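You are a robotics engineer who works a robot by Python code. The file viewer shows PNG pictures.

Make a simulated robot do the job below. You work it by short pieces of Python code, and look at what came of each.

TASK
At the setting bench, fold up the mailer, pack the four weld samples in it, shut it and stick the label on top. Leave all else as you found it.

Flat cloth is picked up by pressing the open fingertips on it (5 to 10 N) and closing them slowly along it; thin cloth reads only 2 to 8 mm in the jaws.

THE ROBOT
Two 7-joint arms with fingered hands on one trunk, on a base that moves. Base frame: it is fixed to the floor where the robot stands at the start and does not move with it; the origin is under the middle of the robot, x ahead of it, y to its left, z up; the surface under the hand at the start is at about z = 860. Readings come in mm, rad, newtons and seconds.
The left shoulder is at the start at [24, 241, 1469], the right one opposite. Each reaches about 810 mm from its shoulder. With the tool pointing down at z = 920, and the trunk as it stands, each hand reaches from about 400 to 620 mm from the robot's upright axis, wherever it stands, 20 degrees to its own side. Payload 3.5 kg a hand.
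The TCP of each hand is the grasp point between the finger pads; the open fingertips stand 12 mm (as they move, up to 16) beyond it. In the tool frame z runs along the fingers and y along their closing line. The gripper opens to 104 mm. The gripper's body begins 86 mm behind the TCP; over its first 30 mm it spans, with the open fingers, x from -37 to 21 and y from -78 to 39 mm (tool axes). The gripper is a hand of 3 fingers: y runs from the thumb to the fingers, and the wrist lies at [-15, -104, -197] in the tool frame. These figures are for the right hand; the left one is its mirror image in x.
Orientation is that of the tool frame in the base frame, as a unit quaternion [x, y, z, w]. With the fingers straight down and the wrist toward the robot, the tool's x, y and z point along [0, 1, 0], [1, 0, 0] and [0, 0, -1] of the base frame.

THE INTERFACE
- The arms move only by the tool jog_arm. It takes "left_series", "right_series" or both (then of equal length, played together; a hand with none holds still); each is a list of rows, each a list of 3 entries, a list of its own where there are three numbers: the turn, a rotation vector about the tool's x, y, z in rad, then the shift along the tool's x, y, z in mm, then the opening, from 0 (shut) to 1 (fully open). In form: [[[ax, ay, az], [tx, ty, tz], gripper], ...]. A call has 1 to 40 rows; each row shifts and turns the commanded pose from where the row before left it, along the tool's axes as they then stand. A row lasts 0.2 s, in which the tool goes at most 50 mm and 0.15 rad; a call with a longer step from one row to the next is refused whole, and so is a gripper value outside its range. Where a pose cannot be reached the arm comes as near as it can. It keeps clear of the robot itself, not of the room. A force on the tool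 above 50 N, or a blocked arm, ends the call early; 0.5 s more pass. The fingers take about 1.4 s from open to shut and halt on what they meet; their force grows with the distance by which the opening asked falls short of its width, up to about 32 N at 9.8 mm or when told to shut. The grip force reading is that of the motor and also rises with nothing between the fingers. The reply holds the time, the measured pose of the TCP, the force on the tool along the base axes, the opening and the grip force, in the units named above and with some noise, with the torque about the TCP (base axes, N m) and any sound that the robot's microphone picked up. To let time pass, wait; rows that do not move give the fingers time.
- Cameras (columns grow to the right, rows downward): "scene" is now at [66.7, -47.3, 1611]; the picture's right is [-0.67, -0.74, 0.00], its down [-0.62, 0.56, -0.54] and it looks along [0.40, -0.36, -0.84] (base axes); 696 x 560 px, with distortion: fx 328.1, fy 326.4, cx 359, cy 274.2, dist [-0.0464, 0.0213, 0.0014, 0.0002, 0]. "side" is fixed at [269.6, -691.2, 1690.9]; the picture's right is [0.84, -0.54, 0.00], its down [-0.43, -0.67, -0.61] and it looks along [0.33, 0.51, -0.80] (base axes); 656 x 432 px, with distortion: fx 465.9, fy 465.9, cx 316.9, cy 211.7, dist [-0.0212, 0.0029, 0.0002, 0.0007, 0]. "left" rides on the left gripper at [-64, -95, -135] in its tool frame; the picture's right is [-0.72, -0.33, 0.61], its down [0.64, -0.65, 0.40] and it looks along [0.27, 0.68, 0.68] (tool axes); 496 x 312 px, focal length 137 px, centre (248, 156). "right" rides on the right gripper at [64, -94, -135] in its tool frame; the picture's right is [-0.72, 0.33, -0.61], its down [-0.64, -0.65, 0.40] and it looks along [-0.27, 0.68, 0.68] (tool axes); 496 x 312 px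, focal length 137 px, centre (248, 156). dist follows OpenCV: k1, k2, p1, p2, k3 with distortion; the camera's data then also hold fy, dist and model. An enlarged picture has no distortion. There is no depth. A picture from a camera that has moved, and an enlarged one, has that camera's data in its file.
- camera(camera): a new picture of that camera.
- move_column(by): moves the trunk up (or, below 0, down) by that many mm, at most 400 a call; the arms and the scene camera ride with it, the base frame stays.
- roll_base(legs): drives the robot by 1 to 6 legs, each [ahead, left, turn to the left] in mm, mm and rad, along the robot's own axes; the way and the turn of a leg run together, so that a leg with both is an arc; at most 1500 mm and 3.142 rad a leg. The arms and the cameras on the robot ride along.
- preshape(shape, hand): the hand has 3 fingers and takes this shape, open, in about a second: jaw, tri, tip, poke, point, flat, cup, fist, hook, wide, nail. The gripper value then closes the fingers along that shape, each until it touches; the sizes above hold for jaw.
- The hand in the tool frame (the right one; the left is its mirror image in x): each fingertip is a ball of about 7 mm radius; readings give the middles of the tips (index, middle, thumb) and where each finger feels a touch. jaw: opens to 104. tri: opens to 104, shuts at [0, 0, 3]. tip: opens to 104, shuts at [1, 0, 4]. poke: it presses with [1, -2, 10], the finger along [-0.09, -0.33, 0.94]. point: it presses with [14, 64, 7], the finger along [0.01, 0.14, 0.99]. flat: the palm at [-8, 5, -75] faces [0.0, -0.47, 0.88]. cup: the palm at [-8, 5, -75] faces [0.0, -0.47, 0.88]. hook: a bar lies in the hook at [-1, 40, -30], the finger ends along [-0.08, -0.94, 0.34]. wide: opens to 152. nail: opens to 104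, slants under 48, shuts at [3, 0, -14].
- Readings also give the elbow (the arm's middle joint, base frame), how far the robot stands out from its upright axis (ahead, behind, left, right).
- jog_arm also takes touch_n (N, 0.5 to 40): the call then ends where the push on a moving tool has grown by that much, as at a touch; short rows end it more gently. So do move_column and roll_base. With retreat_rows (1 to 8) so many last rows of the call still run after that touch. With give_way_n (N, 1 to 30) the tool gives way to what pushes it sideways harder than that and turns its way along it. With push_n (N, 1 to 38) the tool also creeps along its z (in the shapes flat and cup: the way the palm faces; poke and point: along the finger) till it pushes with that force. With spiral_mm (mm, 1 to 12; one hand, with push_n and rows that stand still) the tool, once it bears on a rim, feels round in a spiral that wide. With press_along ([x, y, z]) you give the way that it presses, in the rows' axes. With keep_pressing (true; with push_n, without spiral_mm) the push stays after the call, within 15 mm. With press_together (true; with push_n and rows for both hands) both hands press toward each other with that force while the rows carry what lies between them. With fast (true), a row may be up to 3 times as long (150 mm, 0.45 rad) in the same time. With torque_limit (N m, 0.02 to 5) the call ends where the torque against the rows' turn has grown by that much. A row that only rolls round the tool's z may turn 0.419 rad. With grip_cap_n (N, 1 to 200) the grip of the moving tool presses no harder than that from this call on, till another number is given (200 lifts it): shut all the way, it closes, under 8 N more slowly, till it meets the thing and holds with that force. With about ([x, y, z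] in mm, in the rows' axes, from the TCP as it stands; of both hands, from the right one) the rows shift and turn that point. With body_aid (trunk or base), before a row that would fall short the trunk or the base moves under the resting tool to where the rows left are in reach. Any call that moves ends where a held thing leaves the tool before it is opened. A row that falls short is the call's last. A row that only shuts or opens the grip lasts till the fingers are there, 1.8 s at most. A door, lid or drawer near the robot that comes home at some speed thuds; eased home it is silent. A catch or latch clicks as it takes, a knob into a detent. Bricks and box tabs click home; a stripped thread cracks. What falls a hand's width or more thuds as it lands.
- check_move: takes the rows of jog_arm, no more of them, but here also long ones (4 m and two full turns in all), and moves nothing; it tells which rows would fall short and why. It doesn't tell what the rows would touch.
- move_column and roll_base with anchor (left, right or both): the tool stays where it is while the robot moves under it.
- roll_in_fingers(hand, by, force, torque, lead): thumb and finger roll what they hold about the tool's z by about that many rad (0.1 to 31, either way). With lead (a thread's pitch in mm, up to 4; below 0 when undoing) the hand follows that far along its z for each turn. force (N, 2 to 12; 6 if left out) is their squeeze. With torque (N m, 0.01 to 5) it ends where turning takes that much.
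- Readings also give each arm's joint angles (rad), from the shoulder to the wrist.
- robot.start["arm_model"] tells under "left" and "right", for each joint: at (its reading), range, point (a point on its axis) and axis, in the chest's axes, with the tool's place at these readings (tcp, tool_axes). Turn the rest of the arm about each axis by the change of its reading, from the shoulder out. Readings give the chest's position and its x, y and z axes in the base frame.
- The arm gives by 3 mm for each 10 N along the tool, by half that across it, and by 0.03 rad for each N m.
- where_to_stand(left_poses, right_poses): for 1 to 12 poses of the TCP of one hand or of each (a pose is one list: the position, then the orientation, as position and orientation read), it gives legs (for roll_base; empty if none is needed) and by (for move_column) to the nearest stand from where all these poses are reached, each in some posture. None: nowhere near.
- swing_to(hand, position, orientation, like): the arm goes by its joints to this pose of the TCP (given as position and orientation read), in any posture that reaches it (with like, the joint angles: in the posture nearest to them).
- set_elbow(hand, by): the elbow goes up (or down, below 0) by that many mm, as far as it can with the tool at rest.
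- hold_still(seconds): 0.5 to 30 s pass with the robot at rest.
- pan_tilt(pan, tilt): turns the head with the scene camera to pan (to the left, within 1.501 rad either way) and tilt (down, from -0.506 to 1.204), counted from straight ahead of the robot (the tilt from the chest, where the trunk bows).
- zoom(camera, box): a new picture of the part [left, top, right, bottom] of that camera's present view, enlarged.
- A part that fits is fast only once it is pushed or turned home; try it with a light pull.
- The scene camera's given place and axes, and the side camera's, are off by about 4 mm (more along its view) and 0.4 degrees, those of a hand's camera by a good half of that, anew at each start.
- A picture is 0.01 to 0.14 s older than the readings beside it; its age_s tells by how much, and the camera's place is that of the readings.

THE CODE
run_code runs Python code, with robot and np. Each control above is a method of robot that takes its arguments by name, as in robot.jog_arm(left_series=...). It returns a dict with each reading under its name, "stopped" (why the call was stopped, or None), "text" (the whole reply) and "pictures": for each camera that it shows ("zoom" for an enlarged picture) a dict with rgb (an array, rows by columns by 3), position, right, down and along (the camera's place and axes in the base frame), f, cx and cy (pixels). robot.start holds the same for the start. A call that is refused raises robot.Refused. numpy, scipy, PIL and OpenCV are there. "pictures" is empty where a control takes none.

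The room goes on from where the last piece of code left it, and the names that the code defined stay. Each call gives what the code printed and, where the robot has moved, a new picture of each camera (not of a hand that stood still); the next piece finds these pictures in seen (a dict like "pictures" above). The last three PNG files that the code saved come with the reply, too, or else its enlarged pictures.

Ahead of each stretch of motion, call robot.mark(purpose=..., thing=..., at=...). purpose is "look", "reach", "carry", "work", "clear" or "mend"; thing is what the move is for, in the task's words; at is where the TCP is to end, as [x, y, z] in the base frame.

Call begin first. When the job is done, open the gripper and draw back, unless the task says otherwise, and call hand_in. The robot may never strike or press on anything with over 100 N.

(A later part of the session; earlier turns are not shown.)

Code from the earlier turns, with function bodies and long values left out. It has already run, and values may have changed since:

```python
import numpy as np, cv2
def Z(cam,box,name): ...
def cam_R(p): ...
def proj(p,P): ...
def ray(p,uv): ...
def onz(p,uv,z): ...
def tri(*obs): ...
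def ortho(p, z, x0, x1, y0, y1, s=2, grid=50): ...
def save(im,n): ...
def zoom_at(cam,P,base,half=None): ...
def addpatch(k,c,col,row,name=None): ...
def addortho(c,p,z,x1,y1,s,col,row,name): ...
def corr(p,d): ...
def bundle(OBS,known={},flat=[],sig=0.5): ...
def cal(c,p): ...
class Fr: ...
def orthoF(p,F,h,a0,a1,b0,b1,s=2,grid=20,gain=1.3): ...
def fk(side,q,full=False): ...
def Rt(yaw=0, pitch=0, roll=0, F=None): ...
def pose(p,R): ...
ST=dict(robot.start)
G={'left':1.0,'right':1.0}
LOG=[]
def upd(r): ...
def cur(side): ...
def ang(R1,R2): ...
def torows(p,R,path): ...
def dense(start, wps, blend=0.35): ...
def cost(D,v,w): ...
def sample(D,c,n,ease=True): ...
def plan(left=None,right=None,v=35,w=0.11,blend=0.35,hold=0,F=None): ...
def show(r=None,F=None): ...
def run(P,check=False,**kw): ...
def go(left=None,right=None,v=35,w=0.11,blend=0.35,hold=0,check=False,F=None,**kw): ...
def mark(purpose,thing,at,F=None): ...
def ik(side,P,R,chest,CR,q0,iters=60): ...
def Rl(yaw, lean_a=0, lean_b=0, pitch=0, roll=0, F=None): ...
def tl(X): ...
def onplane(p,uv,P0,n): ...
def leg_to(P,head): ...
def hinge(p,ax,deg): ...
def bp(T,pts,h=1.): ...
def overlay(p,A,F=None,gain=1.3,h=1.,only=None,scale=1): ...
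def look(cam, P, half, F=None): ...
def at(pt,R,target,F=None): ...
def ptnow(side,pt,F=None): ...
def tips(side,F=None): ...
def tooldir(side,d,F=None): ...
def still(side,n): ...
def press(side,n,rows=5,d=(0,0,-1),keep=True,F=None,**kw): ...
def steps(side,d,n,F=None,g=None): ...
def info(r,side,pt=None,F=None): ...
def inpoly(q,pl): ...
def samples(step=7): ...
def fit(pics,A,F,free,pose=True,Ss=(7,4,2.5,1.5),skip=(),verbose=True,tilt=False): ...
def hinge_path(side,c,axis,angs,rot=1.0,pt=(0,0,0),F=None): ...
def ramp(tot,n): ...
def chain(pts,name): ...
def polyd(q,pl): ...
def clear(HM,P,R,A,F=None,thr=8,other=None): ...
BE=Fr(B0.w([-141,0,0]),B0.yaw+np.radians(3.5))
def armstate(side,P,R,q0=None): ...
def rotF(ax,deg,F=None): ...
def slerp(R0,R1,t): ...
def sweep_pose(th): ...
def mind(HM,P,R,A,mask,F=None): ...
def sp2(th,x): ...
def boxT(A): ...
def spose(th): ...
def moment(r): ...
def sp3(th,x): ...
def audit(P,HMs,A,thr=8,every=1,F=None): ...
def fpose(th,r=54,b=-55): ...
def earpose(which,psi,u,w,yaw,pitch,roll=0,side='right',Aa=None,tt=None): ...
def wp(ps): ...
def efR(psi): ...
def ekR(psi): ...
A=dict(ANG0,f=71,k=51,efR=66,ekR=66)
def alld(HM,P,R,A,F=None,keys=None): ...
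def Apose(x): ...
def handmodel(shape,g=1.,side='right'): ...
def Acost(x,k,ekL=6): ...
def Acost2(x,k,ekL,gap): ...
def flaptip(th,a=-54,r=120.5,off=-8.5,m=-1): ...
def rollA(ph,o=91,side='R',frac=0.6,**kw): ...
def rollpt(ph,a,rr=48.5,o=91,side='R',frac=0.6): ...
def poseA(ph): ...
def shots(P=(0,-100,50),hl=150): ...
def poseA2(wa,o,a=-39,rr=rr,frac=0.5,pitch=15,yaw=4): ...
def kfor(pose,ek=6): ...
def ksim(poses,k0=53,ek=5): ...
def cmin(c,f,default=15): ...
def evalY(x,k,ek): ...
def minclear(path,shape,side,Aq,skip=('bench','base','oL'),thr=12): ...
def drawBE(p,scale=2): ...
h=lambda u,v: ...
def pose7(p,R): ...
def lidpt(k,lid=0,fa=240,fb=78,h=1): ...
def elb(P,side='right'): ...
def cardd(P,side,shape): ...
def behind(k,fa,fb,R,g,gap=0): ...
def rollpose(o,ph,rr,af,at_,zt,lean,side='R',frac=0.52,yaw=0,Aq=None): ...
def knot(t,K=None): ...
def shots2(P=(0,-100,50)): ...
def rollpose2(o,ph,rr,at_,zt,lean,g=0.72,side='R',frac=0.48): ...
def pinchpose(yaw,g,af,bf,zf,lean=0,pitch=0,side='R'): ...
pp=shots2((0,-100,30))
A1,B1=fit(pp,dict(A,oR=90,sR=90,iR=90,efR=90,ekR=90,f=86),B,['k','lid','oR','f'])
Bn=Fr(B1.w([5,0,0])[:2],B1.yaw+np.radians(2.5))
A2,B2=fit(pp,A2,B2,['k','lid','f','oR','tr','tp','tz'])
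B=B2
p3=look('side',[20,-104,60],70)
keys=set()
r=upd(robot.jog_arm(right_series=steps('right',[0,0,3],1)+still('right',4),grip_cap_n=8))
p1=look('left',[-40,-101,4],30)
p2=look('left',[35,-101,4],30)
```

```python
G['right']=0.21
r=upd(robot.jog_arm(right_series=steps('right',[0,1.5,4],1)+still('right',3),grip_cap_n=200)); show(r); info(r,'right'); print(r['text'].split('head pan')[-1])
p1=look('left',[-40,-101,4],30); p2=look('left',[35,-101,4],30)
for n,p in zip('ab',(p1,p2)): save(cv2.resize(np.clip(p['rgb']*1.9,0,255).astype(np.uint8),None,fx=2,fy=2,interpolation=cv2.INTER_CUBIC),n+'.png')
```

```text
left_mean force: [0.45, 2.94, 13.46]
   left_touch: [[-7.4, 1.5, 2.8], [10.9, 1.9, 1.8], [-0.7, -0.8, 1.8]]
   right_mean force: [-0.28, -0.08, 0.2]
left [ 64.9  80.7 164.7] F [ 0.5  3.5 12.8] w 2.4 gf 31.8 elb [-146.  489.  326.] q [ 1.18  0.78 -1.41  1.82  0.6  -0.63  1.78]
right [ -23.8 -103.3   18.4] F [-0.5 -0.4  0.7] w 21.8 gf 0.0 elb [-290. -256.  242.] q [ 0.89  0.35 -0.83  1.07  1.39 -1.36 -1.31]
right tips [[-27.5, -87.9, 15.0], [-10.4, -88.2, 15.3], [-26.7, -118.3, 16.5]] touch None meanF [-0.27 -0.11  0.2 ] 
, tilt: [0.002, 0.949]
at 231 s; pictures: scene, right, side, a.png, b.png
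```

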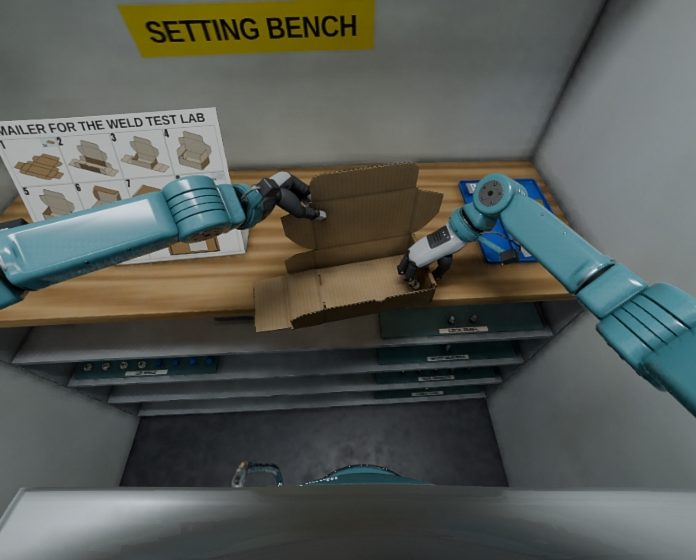

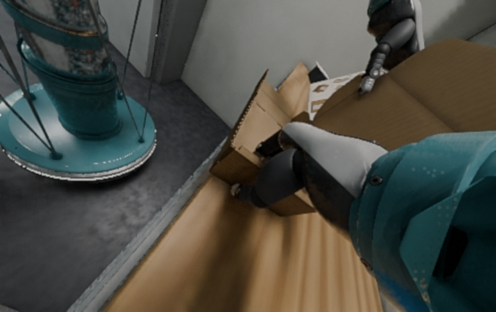

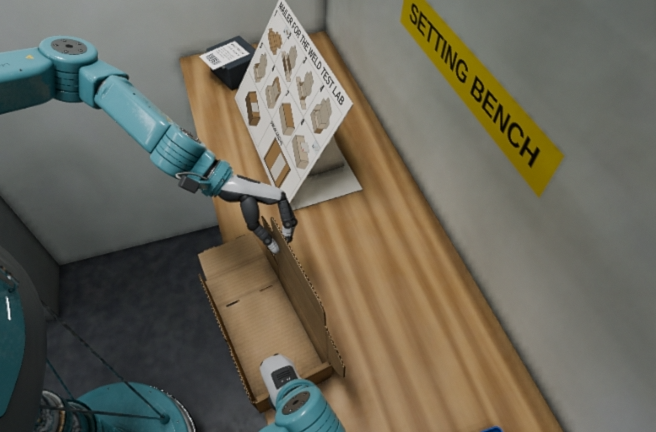

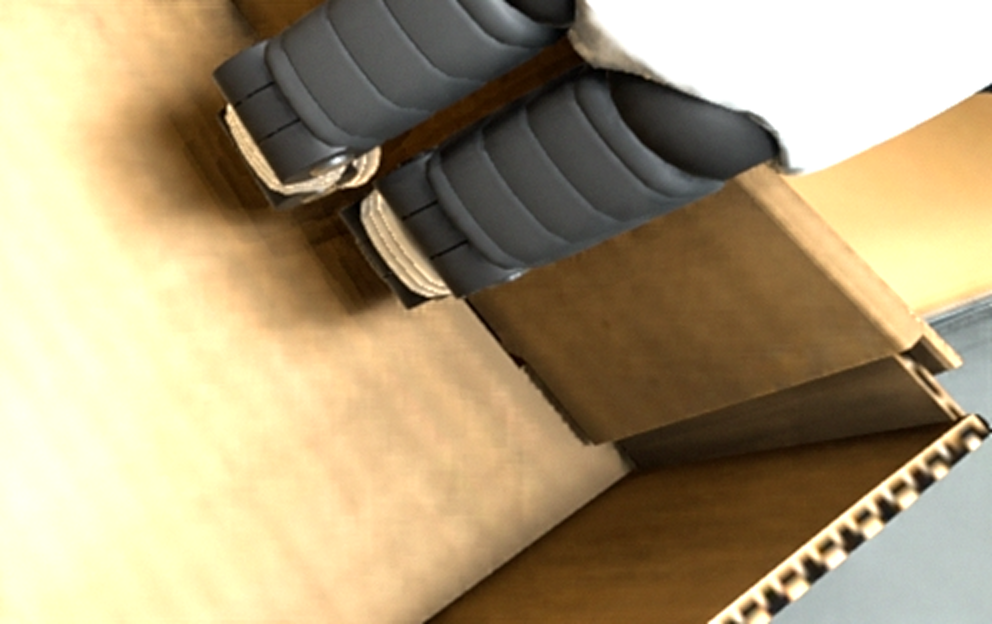

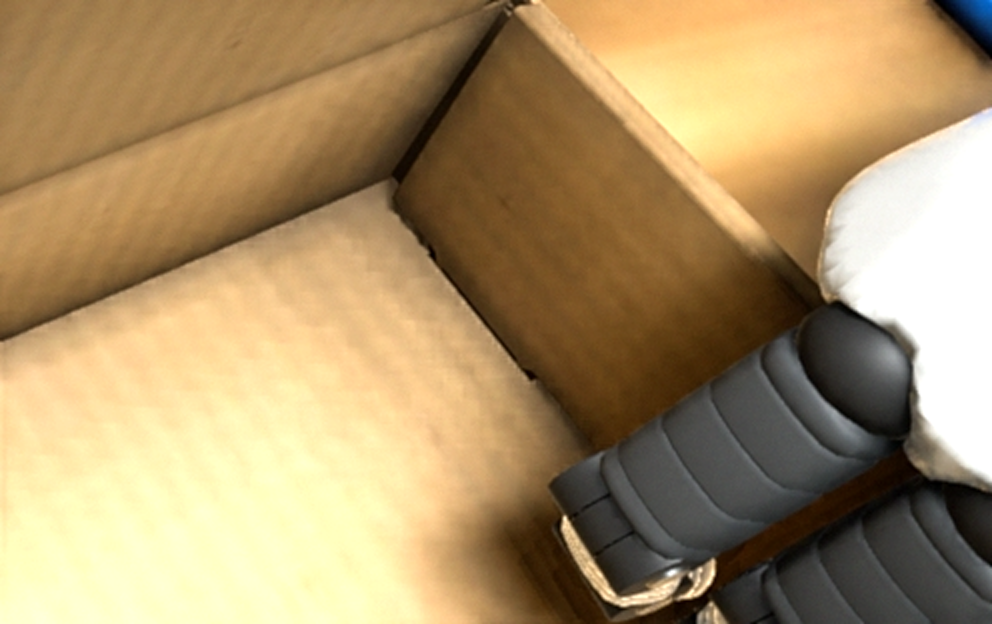

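```python
Rw=Rt(90,0); gw=0.3; yw=7.5+52*gw
mark('work','mailer (press the right wall top down)',[-2,-102.5-yw,77])
P=plan(right=[([-20,-105,45],Rw,gw),([-10,-106,80],Rw,gw),([-2,-102.5-yw,84],Rw,gw),([-2,-102.5-yw,78.5],Rw,gw)],v=14,blend=0.3)
print(minclear(P['right'],'jaw','right',dict(A,oR=89)))
r=run(P); show(r)
r=press('right',14,rows=5,keep=False); info(r,'right'); print(r['text'].split('head pan')[-1])
p1=look('left',[-40,-101,4],30); p2=look('left',[35,-101,4],30); p3=look('left',[0,-101,60],45)
for n,p in zip('abc',(p1,p2,p3)): save(cv2.resize(np.clip(p['rgb']*1.9,0,255).astype(np.uint8),None,fx=2,fy=2,interpolation=cv2.INTER_CUBIC),n+'.png')
```

```text
(0.9, 'middletip/iR')
   left_touch: [[-6.1, 2.5, 3.9], [10.7, 2.7, 2.1], [-0.7, -1.0, 1.5]]
left [ 64.9  80.6 164.7] F [-0.2  3.1 12.5] w 2.0 gf 32.5 elb [-146.  489.  326.] q [ 1.18  0.78 -1.41  1.82  0.6  -0.63  1.78]
right [  -0.8 -126.1   79.1] F [-0.7 -0.1  0.4] w 29.9 gf 0.1 elb [-265. -258.  279.] q [ 1.04  0.34 -0.8   0.96  1.44 -1.52 -1.4 ]
   left_mean force: [0.66, 2.34, 12.62]
   left_touch: [[-7.6, 2.8, 2.3], [10.7, 1.8, 2.6], [-1.2, -1.2, 2.4]]
   right_mean force: [-2.18, 0.06, 11.68]
   right_touch: [[6.5, 21.6, 10.3], [-7.8, 18.1, 11.2], -]
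   heard: click, click
left [ 63.4  81.4 166.7] F [ 0.3  2.5 12.1] w 2.0 gf 32.4 elb [-146.  490.  326.] q [ 1.17  0.78 -1.41  1.82  0.6  -0.63  1.78]
right [   0.2 -124.6   77. ] F [-2.5 -1.  15.4] w 30.0 gf 0.1 elb [-262. -254.  279.] q [ 1.04  0.32 -0.79  0.94  1.45 -1.51 -1.43]
right tips [[-6.5, -101.9, 73.8], [10.1, -103.3, 73.9], [0.0, -146.9, 73.4]] touch [[6.5, 21.6, 10.3], [-7.8, 18.1, 11.2], None] meanF [-2.17 -0.18 11.68] 
, tilt: [0.002, 0.949]
heard: click, click
at 234 s; pictures: scene, right, side, a.png, b.png, c.png
```

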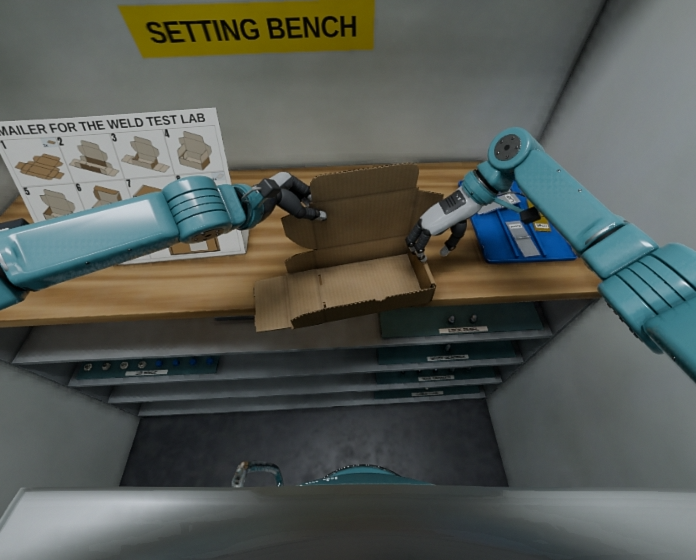

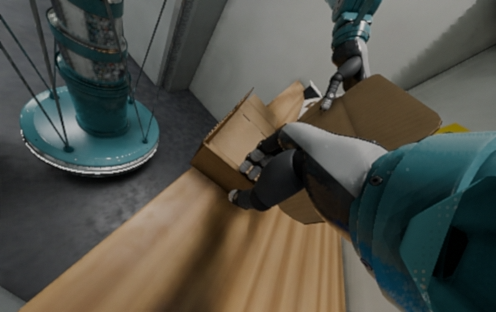

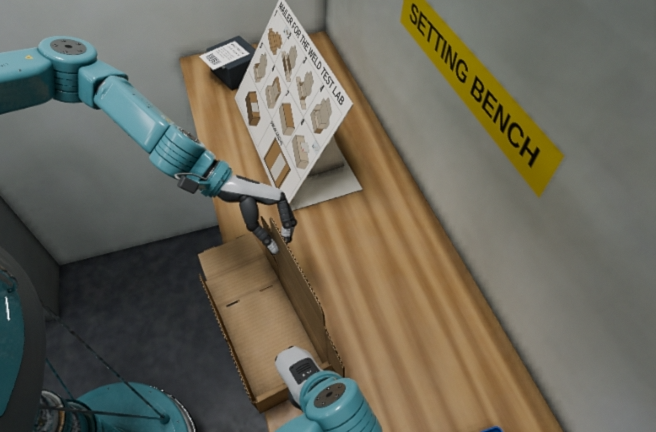

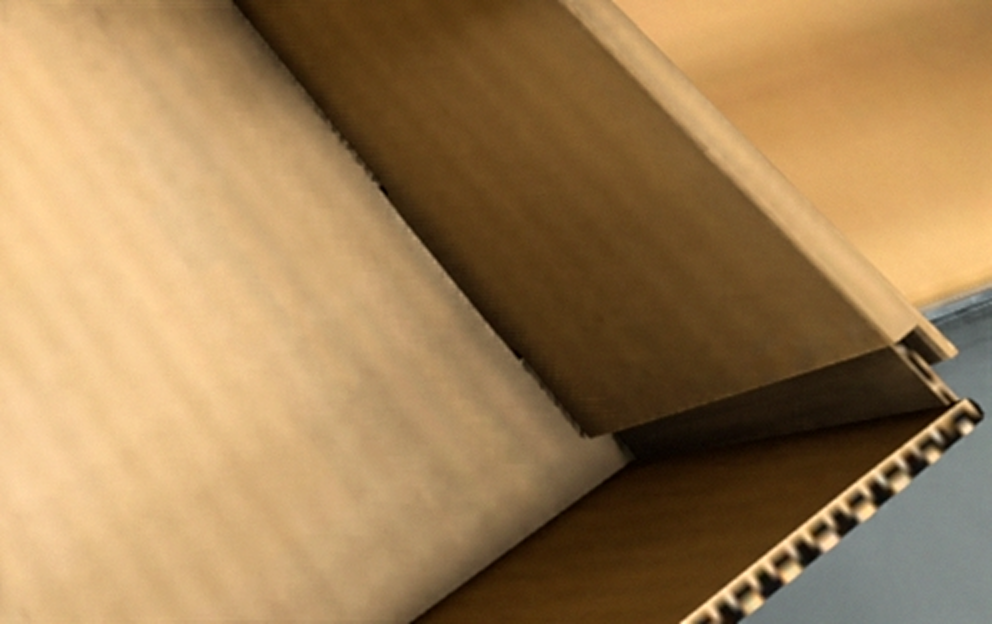

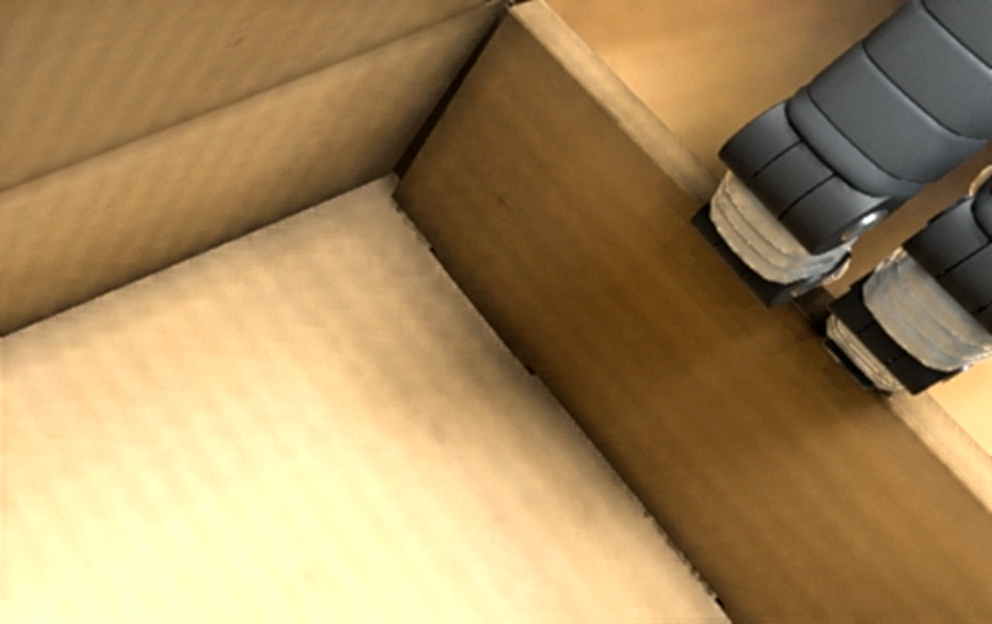

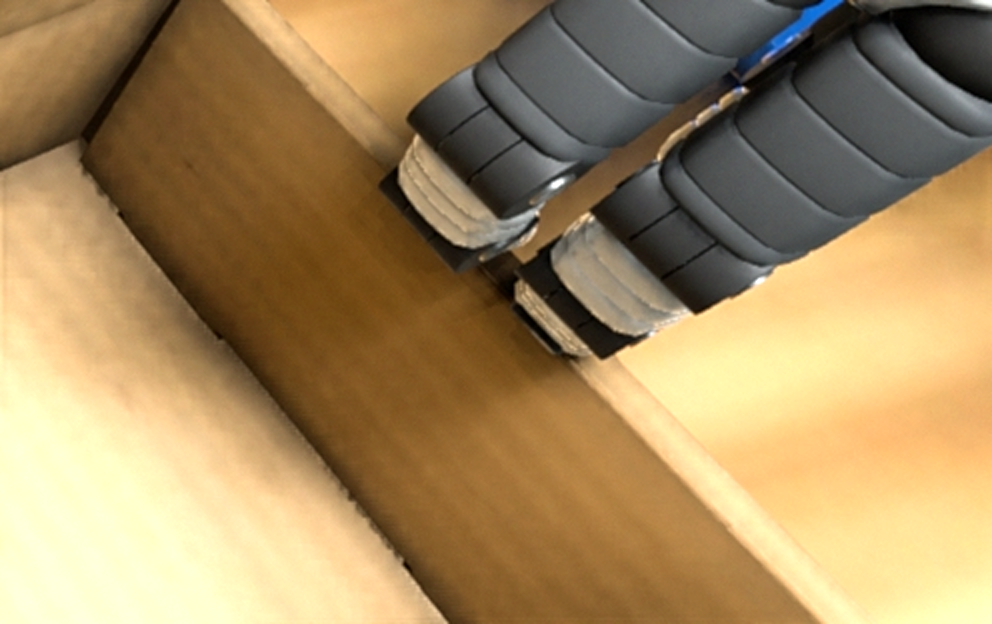

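```python
A.update(oR=90,sR=90,iR=90,efR=90,ekR=90)
Rh2=Rt(85,0)
mark('reach','mailer (hold the base down)',[5,-38,13])
r=upd(robot.jog_arm(right_series=steps('right',[0,4,20],2))); show(r)
P=plan(right=[([2,-95,98],Rt(88,0),0.35),([4,-45,85],Rh2,0.45),([5,-38,55],Rh2,0.55),([5,-38,15],Rh2,0.55)],v=20)
print(minclear(plan(right=[([2,-95,98],Rt(88,0),0.35),([4,-45,85],Rh2,0.45),([5,-38,55],Rh2,0.55),([5,-38,15],Rh2,0.55)],v=6)['right'],'jaw','right',A),elb(P)[:,1].min())
run(P,check=True)
r=run(P); r=press('right',24,rows=4); info(r,'right')
pp=[look('side',[20,20,90],280),look('scene',[20,20,90],330)]
A1,B1=fit(pp,A,B,['k','lid','f','ekL','efL'])
save(overlay(pp[0],A1,B1),'a.png'); save(overlay(pp[1],A1,B1),'b.png')
print([B1.l(BE.w([0,b,0])).round(1) for b in (-130,0,130,230)])
```

```text
left_touch: [[-7.0, 1.7, 2.6], [10.6, 1.7, 2.2], [-0.9, -0.5, 1.9]]
left [ 63.2  80.  164.9] F [ 1.   3.9 13.2] w 2.0 gf 31.9 elb [-145.  490.  328.] q [ 1.18  0.78 -1.41  1.82  0.6  -0.63  1.78]
right [  -0.4 -122.5   88.9] F [-0.6  0.5 -0.7] w 31.3 gf 0.0 elb [-262. -257.  281.] q [ 1.05  0.33 -0.79  0.98  1.44 -1.53 -1.38]
(8.3, 'collar/dR') -309.72174977299085
9 rows; every row is in reach
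right fingertips at the last pose, as now bent (base frame): [[376.0, -384.0, 871.0], [393.0, -386.0, 871.0], [373.0, -430.0, 872.0]]
   left_mean force: [0.65, 2.1, 12.37]
   left_touch: [[-7.2, 2.4, 2.9], [11.3, 1.6, 1.7], [0.3, -1.1, 1.8]]
   right_mean force: [-2.45, -1.15, 17.35]
   right_touch: [[9.6, 36.5, 11.5], [-8.8, 34.0, 10.5], [4.6, -42.2, 11.3]]
left [ 62.1  80.3 165.7] F [ 0.2  2.5 12.8] w 2.5 gf 31.7 elb [-147.  490.  328.] q [ 1.17  0.78 -1.41  1.82  0.6  -0.63  1.78]
right [  6.4 -34.8  14.5] F [-3.6 -2.2 23.8] w 56.8 gf 0.1 elb [-256. -196.  253.] q [ 0.96  0.13 -0.84  0.83  1.32 -1.3  -1.33]
right tips [[3.2, 1.2, 10.0], [20.5, -1.0, 10.6], [1.9, -71.8, 11.6]] touch [[9.6, 36.5, 11.5], [-8.8, 34.0, 10.5], [4.6, -42.2, 11.3]] meanF [-2.31 -1.41 17.35] 
fit n 261 med 0.02 pose in B0 [-99.3 -15.3] yaw 12.13 {'k': 83.4, 'lid': 11.6, 'f': 87.4, 'ekL': 8.1, 'efL': -2.8}
[array([ -57. , -104.9,    0. ]), array([-37.5,  23.7,   0. ]), array([-18. , 152.2,   0. ]), array([ -3. , 251.1,   0. ])]
at 239 s; pictures: scene, right, side, a.png, b.png
```

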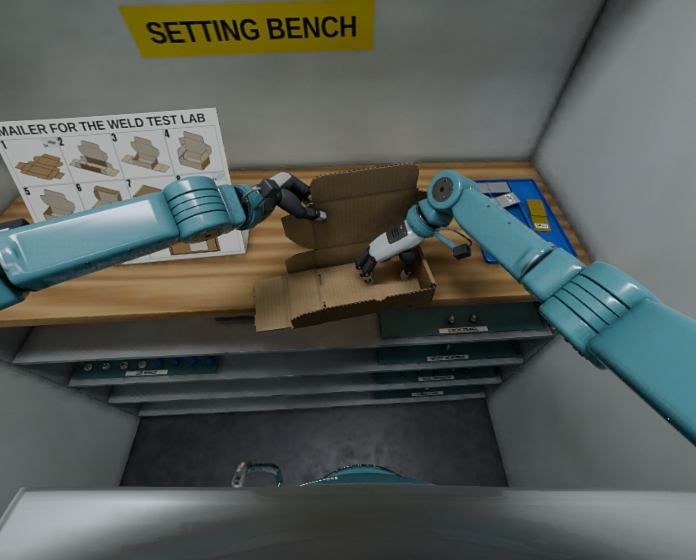

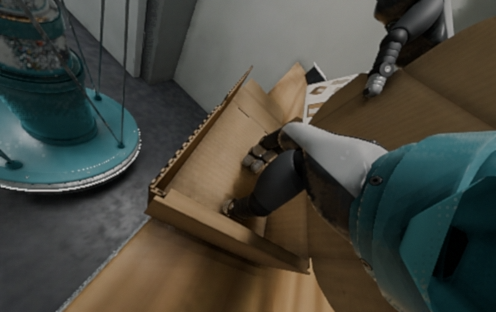

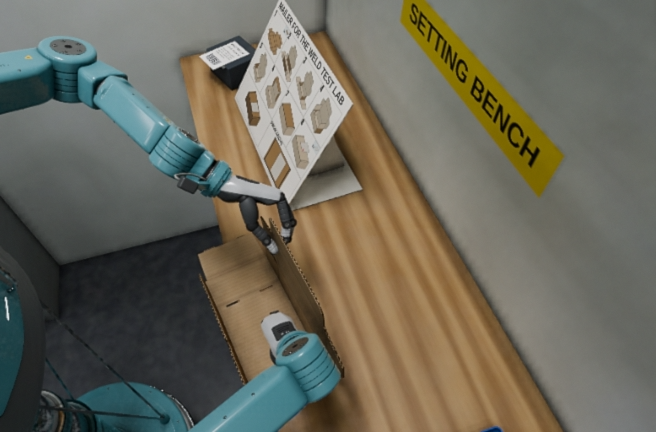

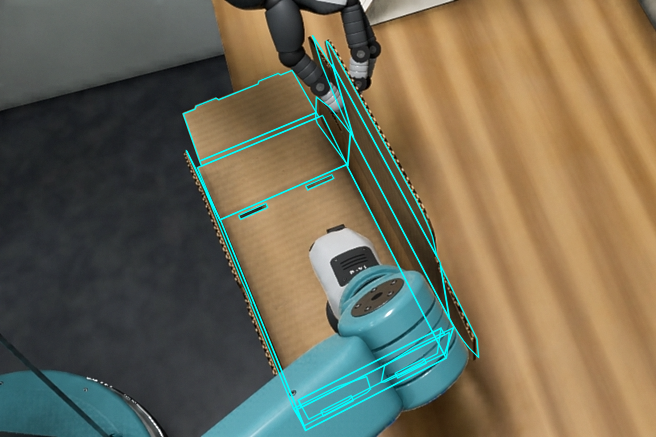

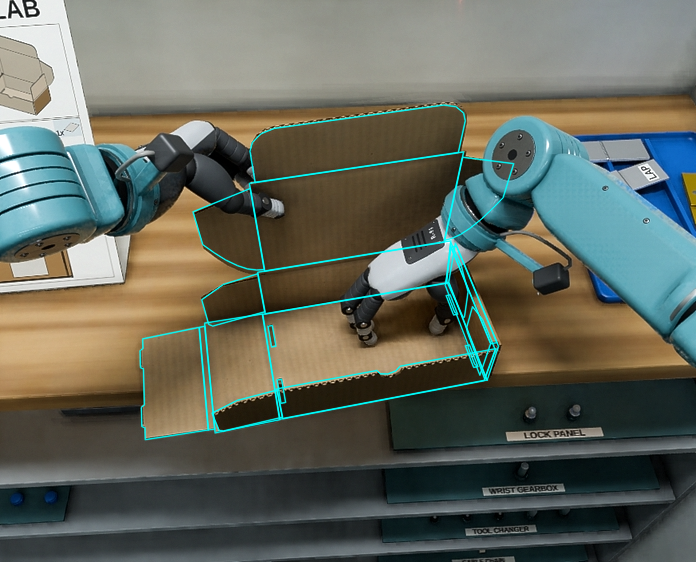

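```python
B=B1; A.update(k=83,lid=2,f=85,ekL=2,efL=0,tuck=1)
pL,RLn=cur('left'); pL=B.l(pL); Re=Rl(0,0,62)
WP=[(pL+[4,0,6],RLn,0.3),(pL+[14,32,30],RLn,0.5),(pL+[14,88,40],RLn,0.6),([45,205,125],Rl(0,0,56),0.85),([0,190,52],Re,1.0)]
P=plan(left=WP,v=26,w=0.11)
audit(P,{'left':'jaw','right':'jaw'},A,thr=12); print(cardd(P,'left','jaw')); run(P,check=True)
print(clear(handmodel('wide',1,'left'),B.w([0,190,52]),Re,A,thr=25))
```

```text
0  | l e0 el[-152, 489, 328] {'index/dL': -0.2, 'index/lid': -8.6, 'index/tuck': -4.2, 'indextip/lid': 3.4, 'middle/dL': -1.5, 'middle/lid': -7.6, 'middletip/dL': 8.0, 'middletip/lid': 1.3}
1  | l e0 el[-151, 489, 330] {'index/dL': 4.0, 'index/lid': -7.4, 'index/tuck': -0.7, 'indextip/lid': -4.2, 'middle/dL': 2.3, 'middle/lid': -6.8, 'middletip/dL': 5.4, 'middletip/lid': -6.3}
2  | l e0 el[-151, 491, 334] {'index/dL': 8.3, 'index/lid': -1.2, 'index/tuck': 4.3, 'indextip/lid': -3.4, 'indextip/tuck': 8.2, 'middle/dL': 5.3, 'middle/lid': 2.2, 'middletip/dL': 4.6, 'middletip/lid': -1.4}
3  | l e0 el[-155, 506, 348] {'index/lid': 11.2, 'index/tuck': 11.7, 'indextip/dL': 9.8, 'indextip/lid': 8.2, 'indextip/tuck': 8.3, 'middletip/dL': 10.3}
4  | l e0 el[-163, 523, 360] 
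5  | l e0 el[-175, 541, 369] 
6  | l e0 el[-190, 556, 367] 
7  | l e0 el[-203, 564, 354] 
8  | l e0 el[-217, 570, 339] 
9  | l e0 el[-231, 573, 320] 
10  | l e0 el[-246, 571, 296] 
11  | l e0 el[-261, 566, 273] 
12  | l e0 el[-274, 559, 255] 
13  | l e0 el[-281, 556, 245] 
[169. 169. 167. 155. 140. 128. 117. 110. 102.  98.  97.  98.  99. 100.]
14 rows; every row is in reach
left fingertips at the last pose, as now bent (base frame): [[402.0, -187.0, 909.0], [403.0, -178.0, 893.0], [392.0, -182.0, 903.0]]
{}
at 239 s; pictures: scene, side
```

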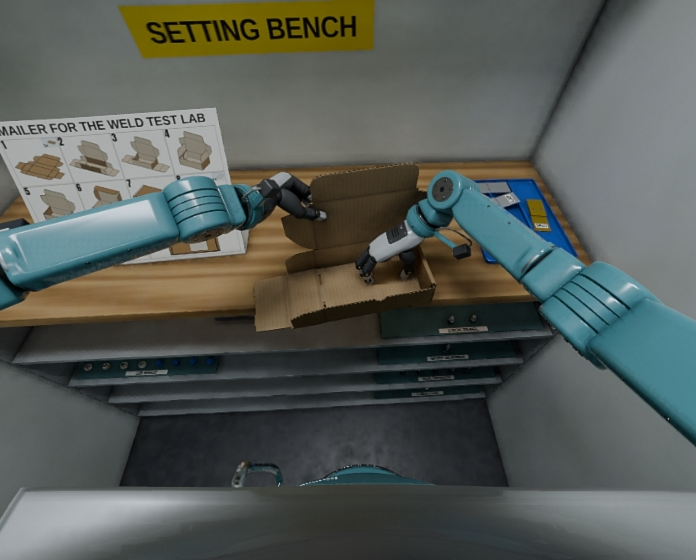

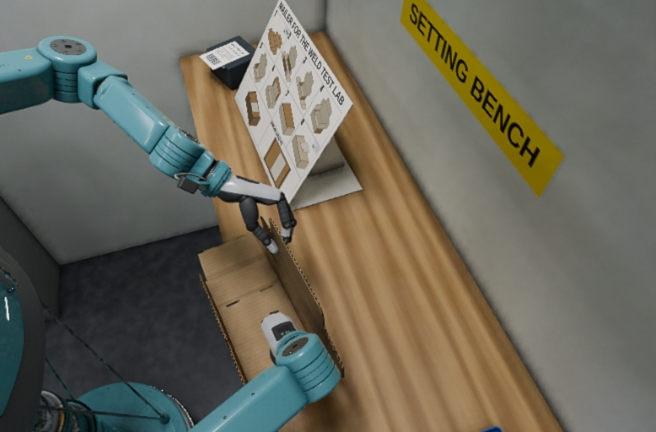

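```python
up=np.array([0,0,7.])
WP=[(pL+[6,0,2]+up,RLn,0.35),(pL+[17,22,22]+up,RLn,0.55),(pL+[16,88,40]+up,RLn,0.65),(np.array([45,205,125])+up,Rl(0,0,56),0.85),(np.array([0,184,48])+up,Re,1.0)]
mark('reach','mailer (left ears)',[0,184,48])
P=plan(left=WP,v=24,w=0.11)
r=run(P); show(r)
if not r['stopped']:
    r=upd(robot.preshape(shape='wide',hand='left')); G['left']=1.0; show(r); print(ST['left_fingertips'])
pp=[look('side',[10,90,50],200),look('scene',[10,90,60],260),look('left',[0,150,30],150)]
A1,B1=fit(pp[:2],A,B,['k','lid','f','ekL','efL'])
save(overlay(pp[0],A1,B1),'a.png'); save(overlay(pp[1],A1,B1),'b.png'); save(overlay(pp[2],A1,B1,only=['ekL','efL','k','f','oL','iL','dL']),'c.png')
```

```text
right_touch: [[10.3, 36.9, 11.1], [-8.7, 34.3, 10.3], [4.9, -41.1, 12.0]]
left [ -2.  181.8  46.9] F [-0.6  0.  -0.4] w 101.1 gf 0.1 elb [-281.  552.  242.] q [ 0.35  0.93 -0.92  1.74  0.28 -0.06  1.83]
right [  6.4 -35.1  13.6] F [-2.9 -0.  24.2] w 56.2 gf 0.5 elb [-256. -196.  254.] q [ 0.96  0.13 -0.84  0.84  1.32 -1.3  -1.33]
   right_touch: [[9.9, 37.3, 10.8], [-8.7, 34.4, 10.5], [4.5, -40.6, 10.4]]
left [ -1.8 181.8  47.2] F [-0.3 -0.  -1. ] w 150.7 gf 0.1 elb [-276.  551.  240.] q [ 0.36  0.93 -0.92  1.74  0.28 -0.06  1.83]
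right [  6.4 -35.1  13.6] F [-2.3 -1.1 24.1] w 56.2 gf 1.4 elb [-256. -196.  254.] q [ 0.96  0.13 -0.84  0.84  1.32 -1.3  -1.33]
[[-6.1, 81.5, -14.2], [11.1, 81.5, -13.4], [0.9, -83.3, -14.7]]
fit n 251 med 0.07 pose in B0 [-99.  -15.4] yaw 12.23 {'k': 88.6, 'lid': -6.2, 'f': 86.7, 'ekL': -1.0, 'efL': -2.6}
at 244 s; pictures: scene, left, side, a.png, b.png, c.png
```

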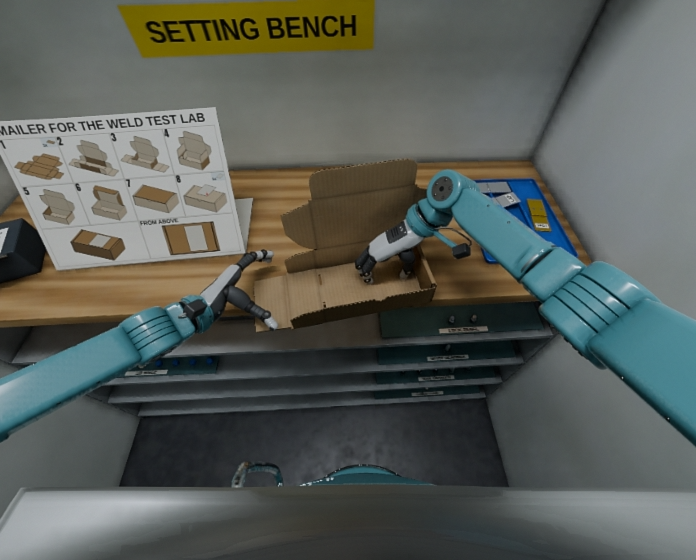

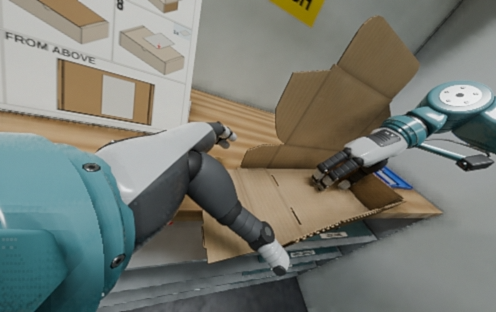

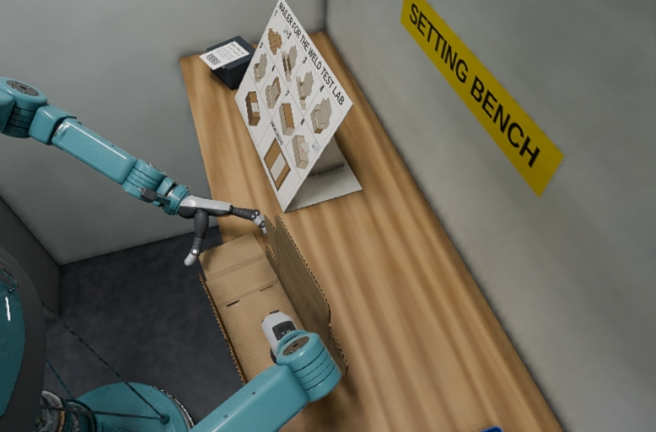

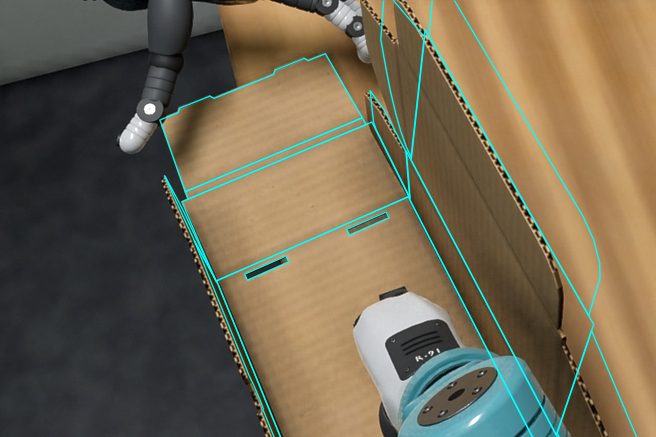

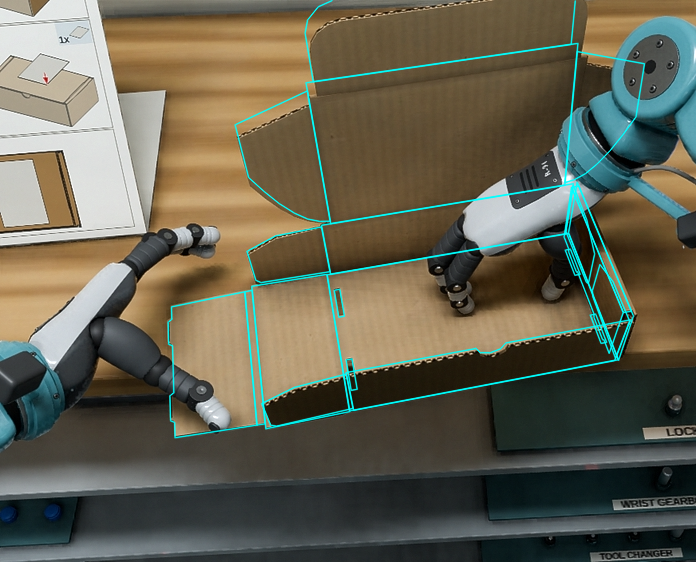

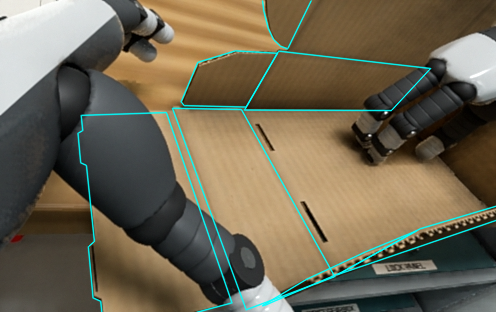

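```python
A1,B1=fit(pp[:2],dict(A,k=85,lid=2,tuck=3,f=84),B1,['k','lid','tuck','f'],Ss=(4,2.5,1.5))
B=B1; A.update(k=85,lid=2,tuck=2,f=84.5,ekL=0,efL=0)
_hm_old=handmodel
def hmw(g,side='left'):
    y=7.5+76*g
    return handmodel('jaw',round((y-7.5)/52,2),side) if y<=59.5 else handmodel('wide',g,side)
def tipz(y): return 3.2 if y<59.5 else 3.2-(y-59.5)*0.72
def earstroke(psi,u=47,zb=33):
    t=np.radians(psi); y=min(69.8-u*np.sin(t)+8.5*np.cos(t),83.5); bb=104.5+u*np.cos(t)+8.5*np.sin(t)
    return (B.w(at([0,0,tipz(y)],Re,[0,bb,zb])),Re,float((y-7.5)/76))
def earsim(path,e0=(0,0)):
    ef,ek=e0; out=[]
    for p,R,g in path:
        HM=hmw(g)
        for it in range(150):
            c=clear(HM,p,R,dict(A,efL=ef,ekL=ek),thr=0.1); a_=any(n.endswith('/efL') for n in c); b_=any(n.endswith('/ekL') for n in c)
            if not(a_ or b_): break
            ef+=a_; ek+=b_
        out.append((ef,ek,{n:v for n,v in clear(HM,p,R,dict(A,efL=ef,ekL=ek),thr=7,other=(handmodel('jaw',.55,'right'),*cur('right'))).items() if not n.endswith(('efL','ekL'))}))
    return out
p_in=[(B.w(at([0,0,-14],Re,[0,bb,zb])),Re,1.0) for bb,zb in((182,44),(168,36),(157,34))]
path=p_in+[earstroke(ps_) for ps_ in (8,18,30,42,54,66,78,90,100,110,118,124,129,133)]
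for (p,R,g),o in zip(path,earsim(path)): print(B.l(p).round(0),round(g,2),o)
run({'left':path},check=True)
```

```text
fit n 245 med 0.05 pose in B0 [-99.1 -15.5] yaw 12.23 {'k': 86.4, 'lid': 0.1, 'tuck': 1.2, 'f': 86.7}
[ -0. 170.  37.] 1.0 (0, 0, {})
[ -0. 156.  29.] 1.0 (0, 0, {})
[ -0. 145.  27.] 1.0 (5, 17, {})
[ -0. 147.  30.] 0.84 (16, 19, {})
[  0. 152.  33.] 0.74 (20, 21, {})
[  0. 152.  35.] 0.61 (30, 32, {})
[  0. 148.  35.] 0.49 (42, 45, {})
[  0. 142.  35.] 0.39 (54, 58, {})
[  0. 134.  35.] 0.3 (66, 70, {})
[  0. 125.  35.] 0.24 (78, 82, {})
[  0. 116.  35.] 0.2 (90, 94, {})
[  0. 108.  35.] 0.19 (100, 104, {})
[ 0. 99. 35.] 0.2 (110, 114, {})
[ 0. 93. 35.] 0.22 (118, 122, {})
[ 0. 88. 35.] 0.24 (124, 128, {})
[ 0. 84. 35.] 0.27 (129, 133, {})
[ 0. 81. 35.] 0.29 (134, 137, {})
17 rows; every row is in reach
left fingertips at the last pose, as now bent (base frame): [[469.0, -286.0, 906.0], [470.0, -279.0, 890.0], [306.0, -266.0, 901.0]]
at 244 s; pictures: scene, side
```

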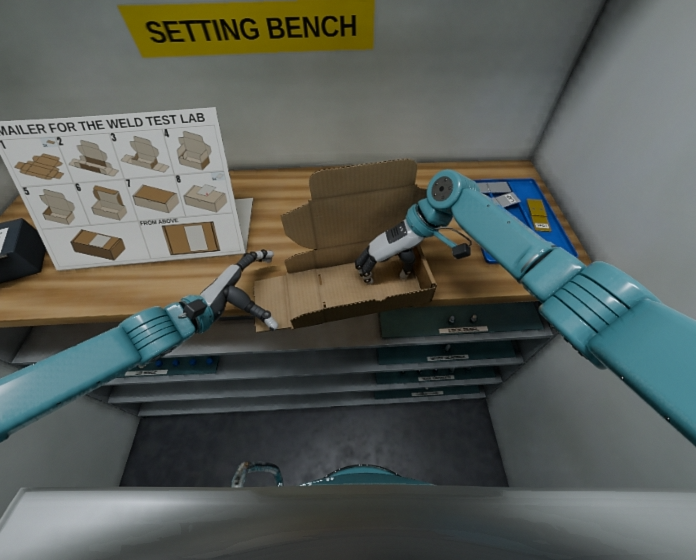

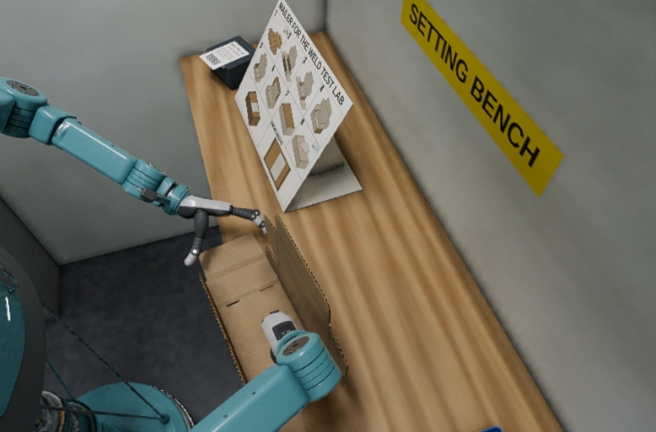

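```python
p_in=[(B.w(at([0,0,-14],Re,[0,bb,zb])),Re,1.0) for bb,zb in((186,47),(174,40),(163,36))]
p_in+=[(B.w(at([0,0,-9],Re,[0,156,34])),Re,0.92)]
path=p_in+[earstroke(ps_) for ps_ in (8,17,25,33,41,50,60,70,80,90,100,108)]
path=path[:-3]+[(p,R,0.21) for p,R,g in path[-3:]]
print([round(x[2],2) for x in path])
mark('work','mailer (fold both left ears in)',B.l(earstroke(130)[0]))
r=run({'left':path}); show(r); info(r,'left')
pp=[look('side',[0,90,40],150),look('scene',[0,90,40],200),look('right',[0,100,30],130)]
A1,B1=fit(pp,dict(A,efL=108,ekL=112),B,['k','f','ekL','efL'],Ss=(10,7,4,2.5,1.5))
save(overlay(pp[0],A1,B1),'a.png'); save(overlay(pp[1],A1,B1),'b.png'); save(overlay(pp[2],A1,B1,only=['ekL','efL','k','f']),'c.png')
```

```text
[1.0, 1.0, 1.0, 0.92, 0.84, 0.75, 0.66, 0.58, 0.5, 0.42, 0.34, 0.28, 0.23, 0.21, 0.21, 0.21]
   left_touch: [[-6.3, 67.3, -4.2], -, [0.0, -67.9, -3.3]]
   right_touch: [[9.9, 35.3, 11.1], [-8.8, 33.9, 11.2], [5.4, -42.2, 11.2]]
left [ -0.8 106.3  34. ] F [-0.1  8.9  1.5] w 130.9 gf 5.0 elb [-274.  493.  198.] q [ 0.37  0.68 -0.9   1.66  0.22 -0.18  1.74]
right [  6.3 -34.4  13.5] F [-2.8 -0.5 23.8] w 56.2 gf 0.9 elb [-257. -195.  254.] q [ 0.96  0.13 -0.84  0.83  1.32 -1.3  -1.33]
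left tips [[71.1, 108.7, 42.2], [71.3, 114.3, 25.9], [-73.5, 113.5, 34.9]] touch [[-6.3, 67.3, -4.2], None, [0.0, -67.9, -3.3]] meanF None 
fit n 199 med 0.46 pose in B0 [-99.  -15.6] yaw 12.36 {'k': 87.4, 'f': 86.5, 'ekL': 102.6, 'efL': 96.9}
at 248 s; pictures: scene, left, side, a.png, b.png, c.png
```

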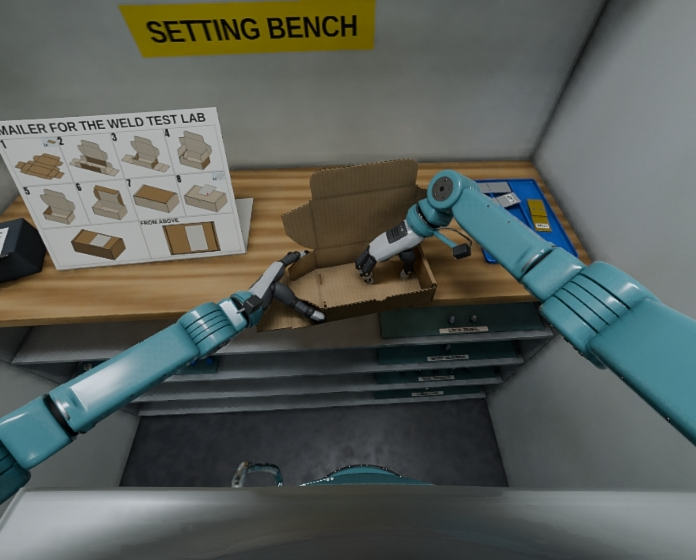

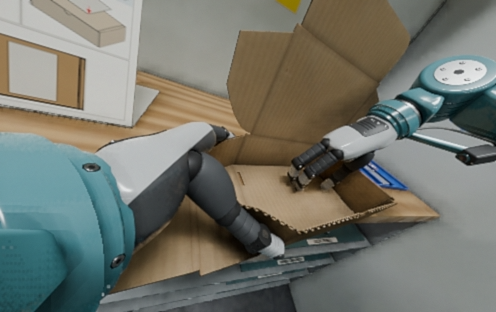

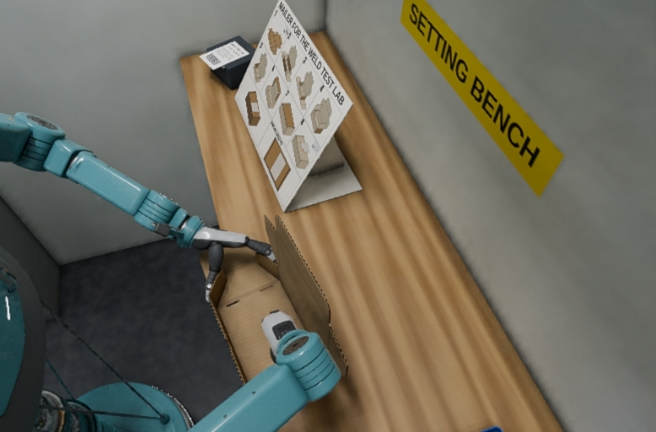

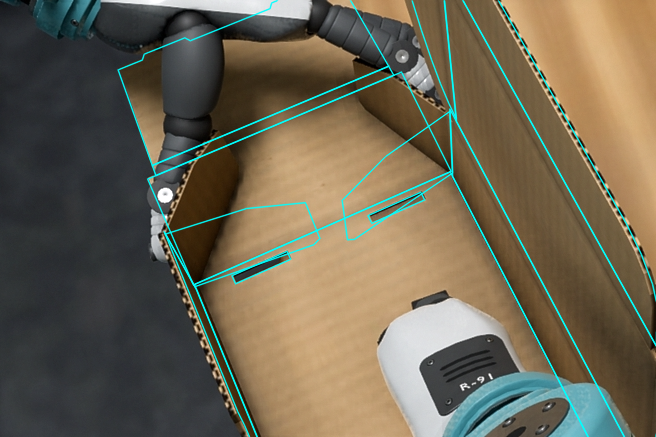

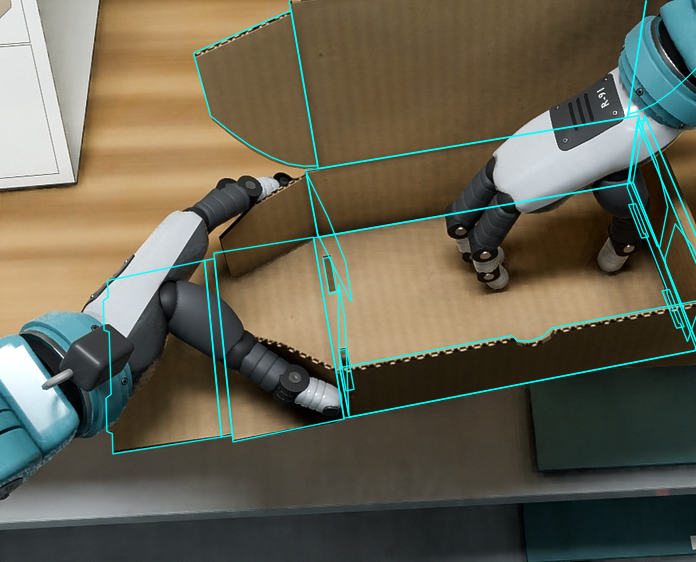

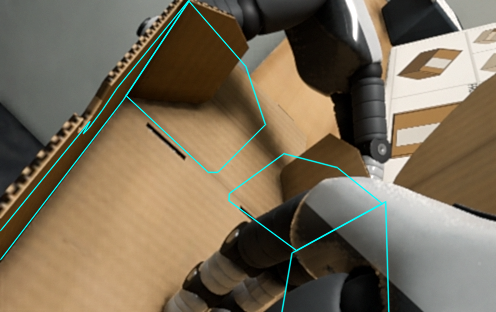

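```python
gE=0.2; yE=7.5+76*gE
def ear1(which,psi,u=45,zb=33,g=gE,gap=0):
    t=np.radians(psi); y=7.5+76*g; aa=69.8-u*np.sin(t)+(8.5+gap)*np.cos(t); bb=104.5+u*np.cos(t)+(8.5+gap)*np.sin(t)
    s=1 if which=='k' else -1
    return (B.w(at([0,s*y,3.2],Re,[s*aa,bb,zb])),Re,g)
W2=lambda p:(B.l(p[0]),p[1],p[2])
WP=[([0,135,33],Re,0.95),([0,178,36],Re,0.95),([20,186,38],Re,0.6),([46,182,36],Re,0.24),([47,160,35],Re,gE)]
P1=plan(left=WP,v=12,w=0.11)['left']
P2=[ear1('k',p) for p in 16+ramp(106,12)]
print(len(P1))
res=earsim(P1[4:]+P2,(16,16))
for (p,R,g),o in zip(P1[4:]+P2,res): print(B.l(p).round(0),round(g,2),o)
```

```text
17
[ -0. 129.  33.] 0.78 (30, 32, {})
[ -0. 137.  33.] 0.91 (30, 32, {})
[ -0. 149.  34.] 0.95 (30, 32, {})
[  0. 160.  35.] 0.95 (30, 32, {})
[  0. 171.  36.] 0.95 (30, 32, {})
[  5. 180.  37.] 0.85 (30, 32, {})
[ 13. 183.  37.] 0.72 (30, 32, {})
[ 21. 185.  38.] 0.59 (30, 32, {})
[ 30. 184.  37.] 0.46 (30, 32, {})
[ 40. 183.  36.] 0.32 (30, 32, {})
[ 46. 175.  36.] 0.23 (30, 32, {})
[ 47. 165.  35.] 0.21 (30, 32, {})
[ 47. 160.  35.] 0.2 (30, 32, {})
[ 38. 152.  35.] 0.2 (30, 32, {})
[ 31. 150.  35.] 0.2 (30, 34, {})
[ 24. 147.  35.] 0.2 (30, 44, {})
[ 18. 143.  35.] 0.2 (30, 54, {})
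[ 13. 138.  35.] 0.2 (30, 64, {})
[  8. 131.  35.] 0.2 (74, 73, {})
[  5. 125.  35.] 0.2 (80, 83, {})
[  2. 117.  35.] 0.2 (88, 93, {})
[  1. 110.  35.] 0.2 (97, 102, {})
[  2. 102.  35.] 0.2 (106, 111, {})
[ 3. 95. 35.] 0.2 (113, 120, {})
[ 4. 91. 35.] 0.2 (117, 126, {})
at 248 s; pictures: none, as the robot has not moved
```

```python
G['left']=0.95
mark('mend','mailer (left back ear, one at a time)',B.l(ear1('k',122)[0]))
WP=[([0,140,33],Re,0.95),([0,178,36],Re,0.95),([20,187,38],Re,0.6),([46,183,36],Re,0.24),([47,160,35],Re,gE)]
P1=plan(left=WP,v=14,w=0.11)['left']
r=run({'left':P1+P2}); show(r); info(r,'left')
pp=[look('side',[0,90,40],150),look('scene',[0,90,40],200),look('right',[0,100,30],130)]
A1,B1=fit(pp,dict(A,efL=15,ekL=125),B,['k','f','ekL','efL'],Ss=(10,7,4,2.5,1.5))
save(overlay(pp[0],A1,B1),'a.png'); save(overlay(pp[1],A1,B1),'b.png'); save(overlay(pp[2],A1,B1,only=['ekL','efL','k','f']),'c.png')
```

```text
left_touch: [[-10.1, 26.5, 7.3], -, -]
   right_touch: [[10.1, 37.2, 11.1], [-9.9, 33.9, 11.3], [4.8, -40.9, 10.3]]
left [ 4.7 88.  35.4] F [0.4 0.8 0.1] w 29.9 gf 0.0 elb [-268.  478.  190.] q [ 0.39  0.63 -0.91  1.64  0.17 -0.22  1.76]
right [  6.3 -34.7  13.5] F [-2.9 -0.  23.8] w 56.2 gf 0.2 elb [-260. -197.  254.] q [ 0.96  0.13 -0.84  0.83  1.32 -1.3  -1.33]
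left tips [[25.8, 81.2, 38.6], [26.2, 89.3, 24.2], [-17.3, 84.8, 34.2]] touch [[-10.1, 26.5, 7.3], None, None] meanF None 
fit n 244 med 0.28 pose in B0 [-98.1 -15.5] yaw 12.55 {'k': 87.5, 'f': 85.5, 'ekL': 125.8, 'efL': 19.6}
at 253 s; pictures: scene, left, side, a.png, b.png, c.png
```

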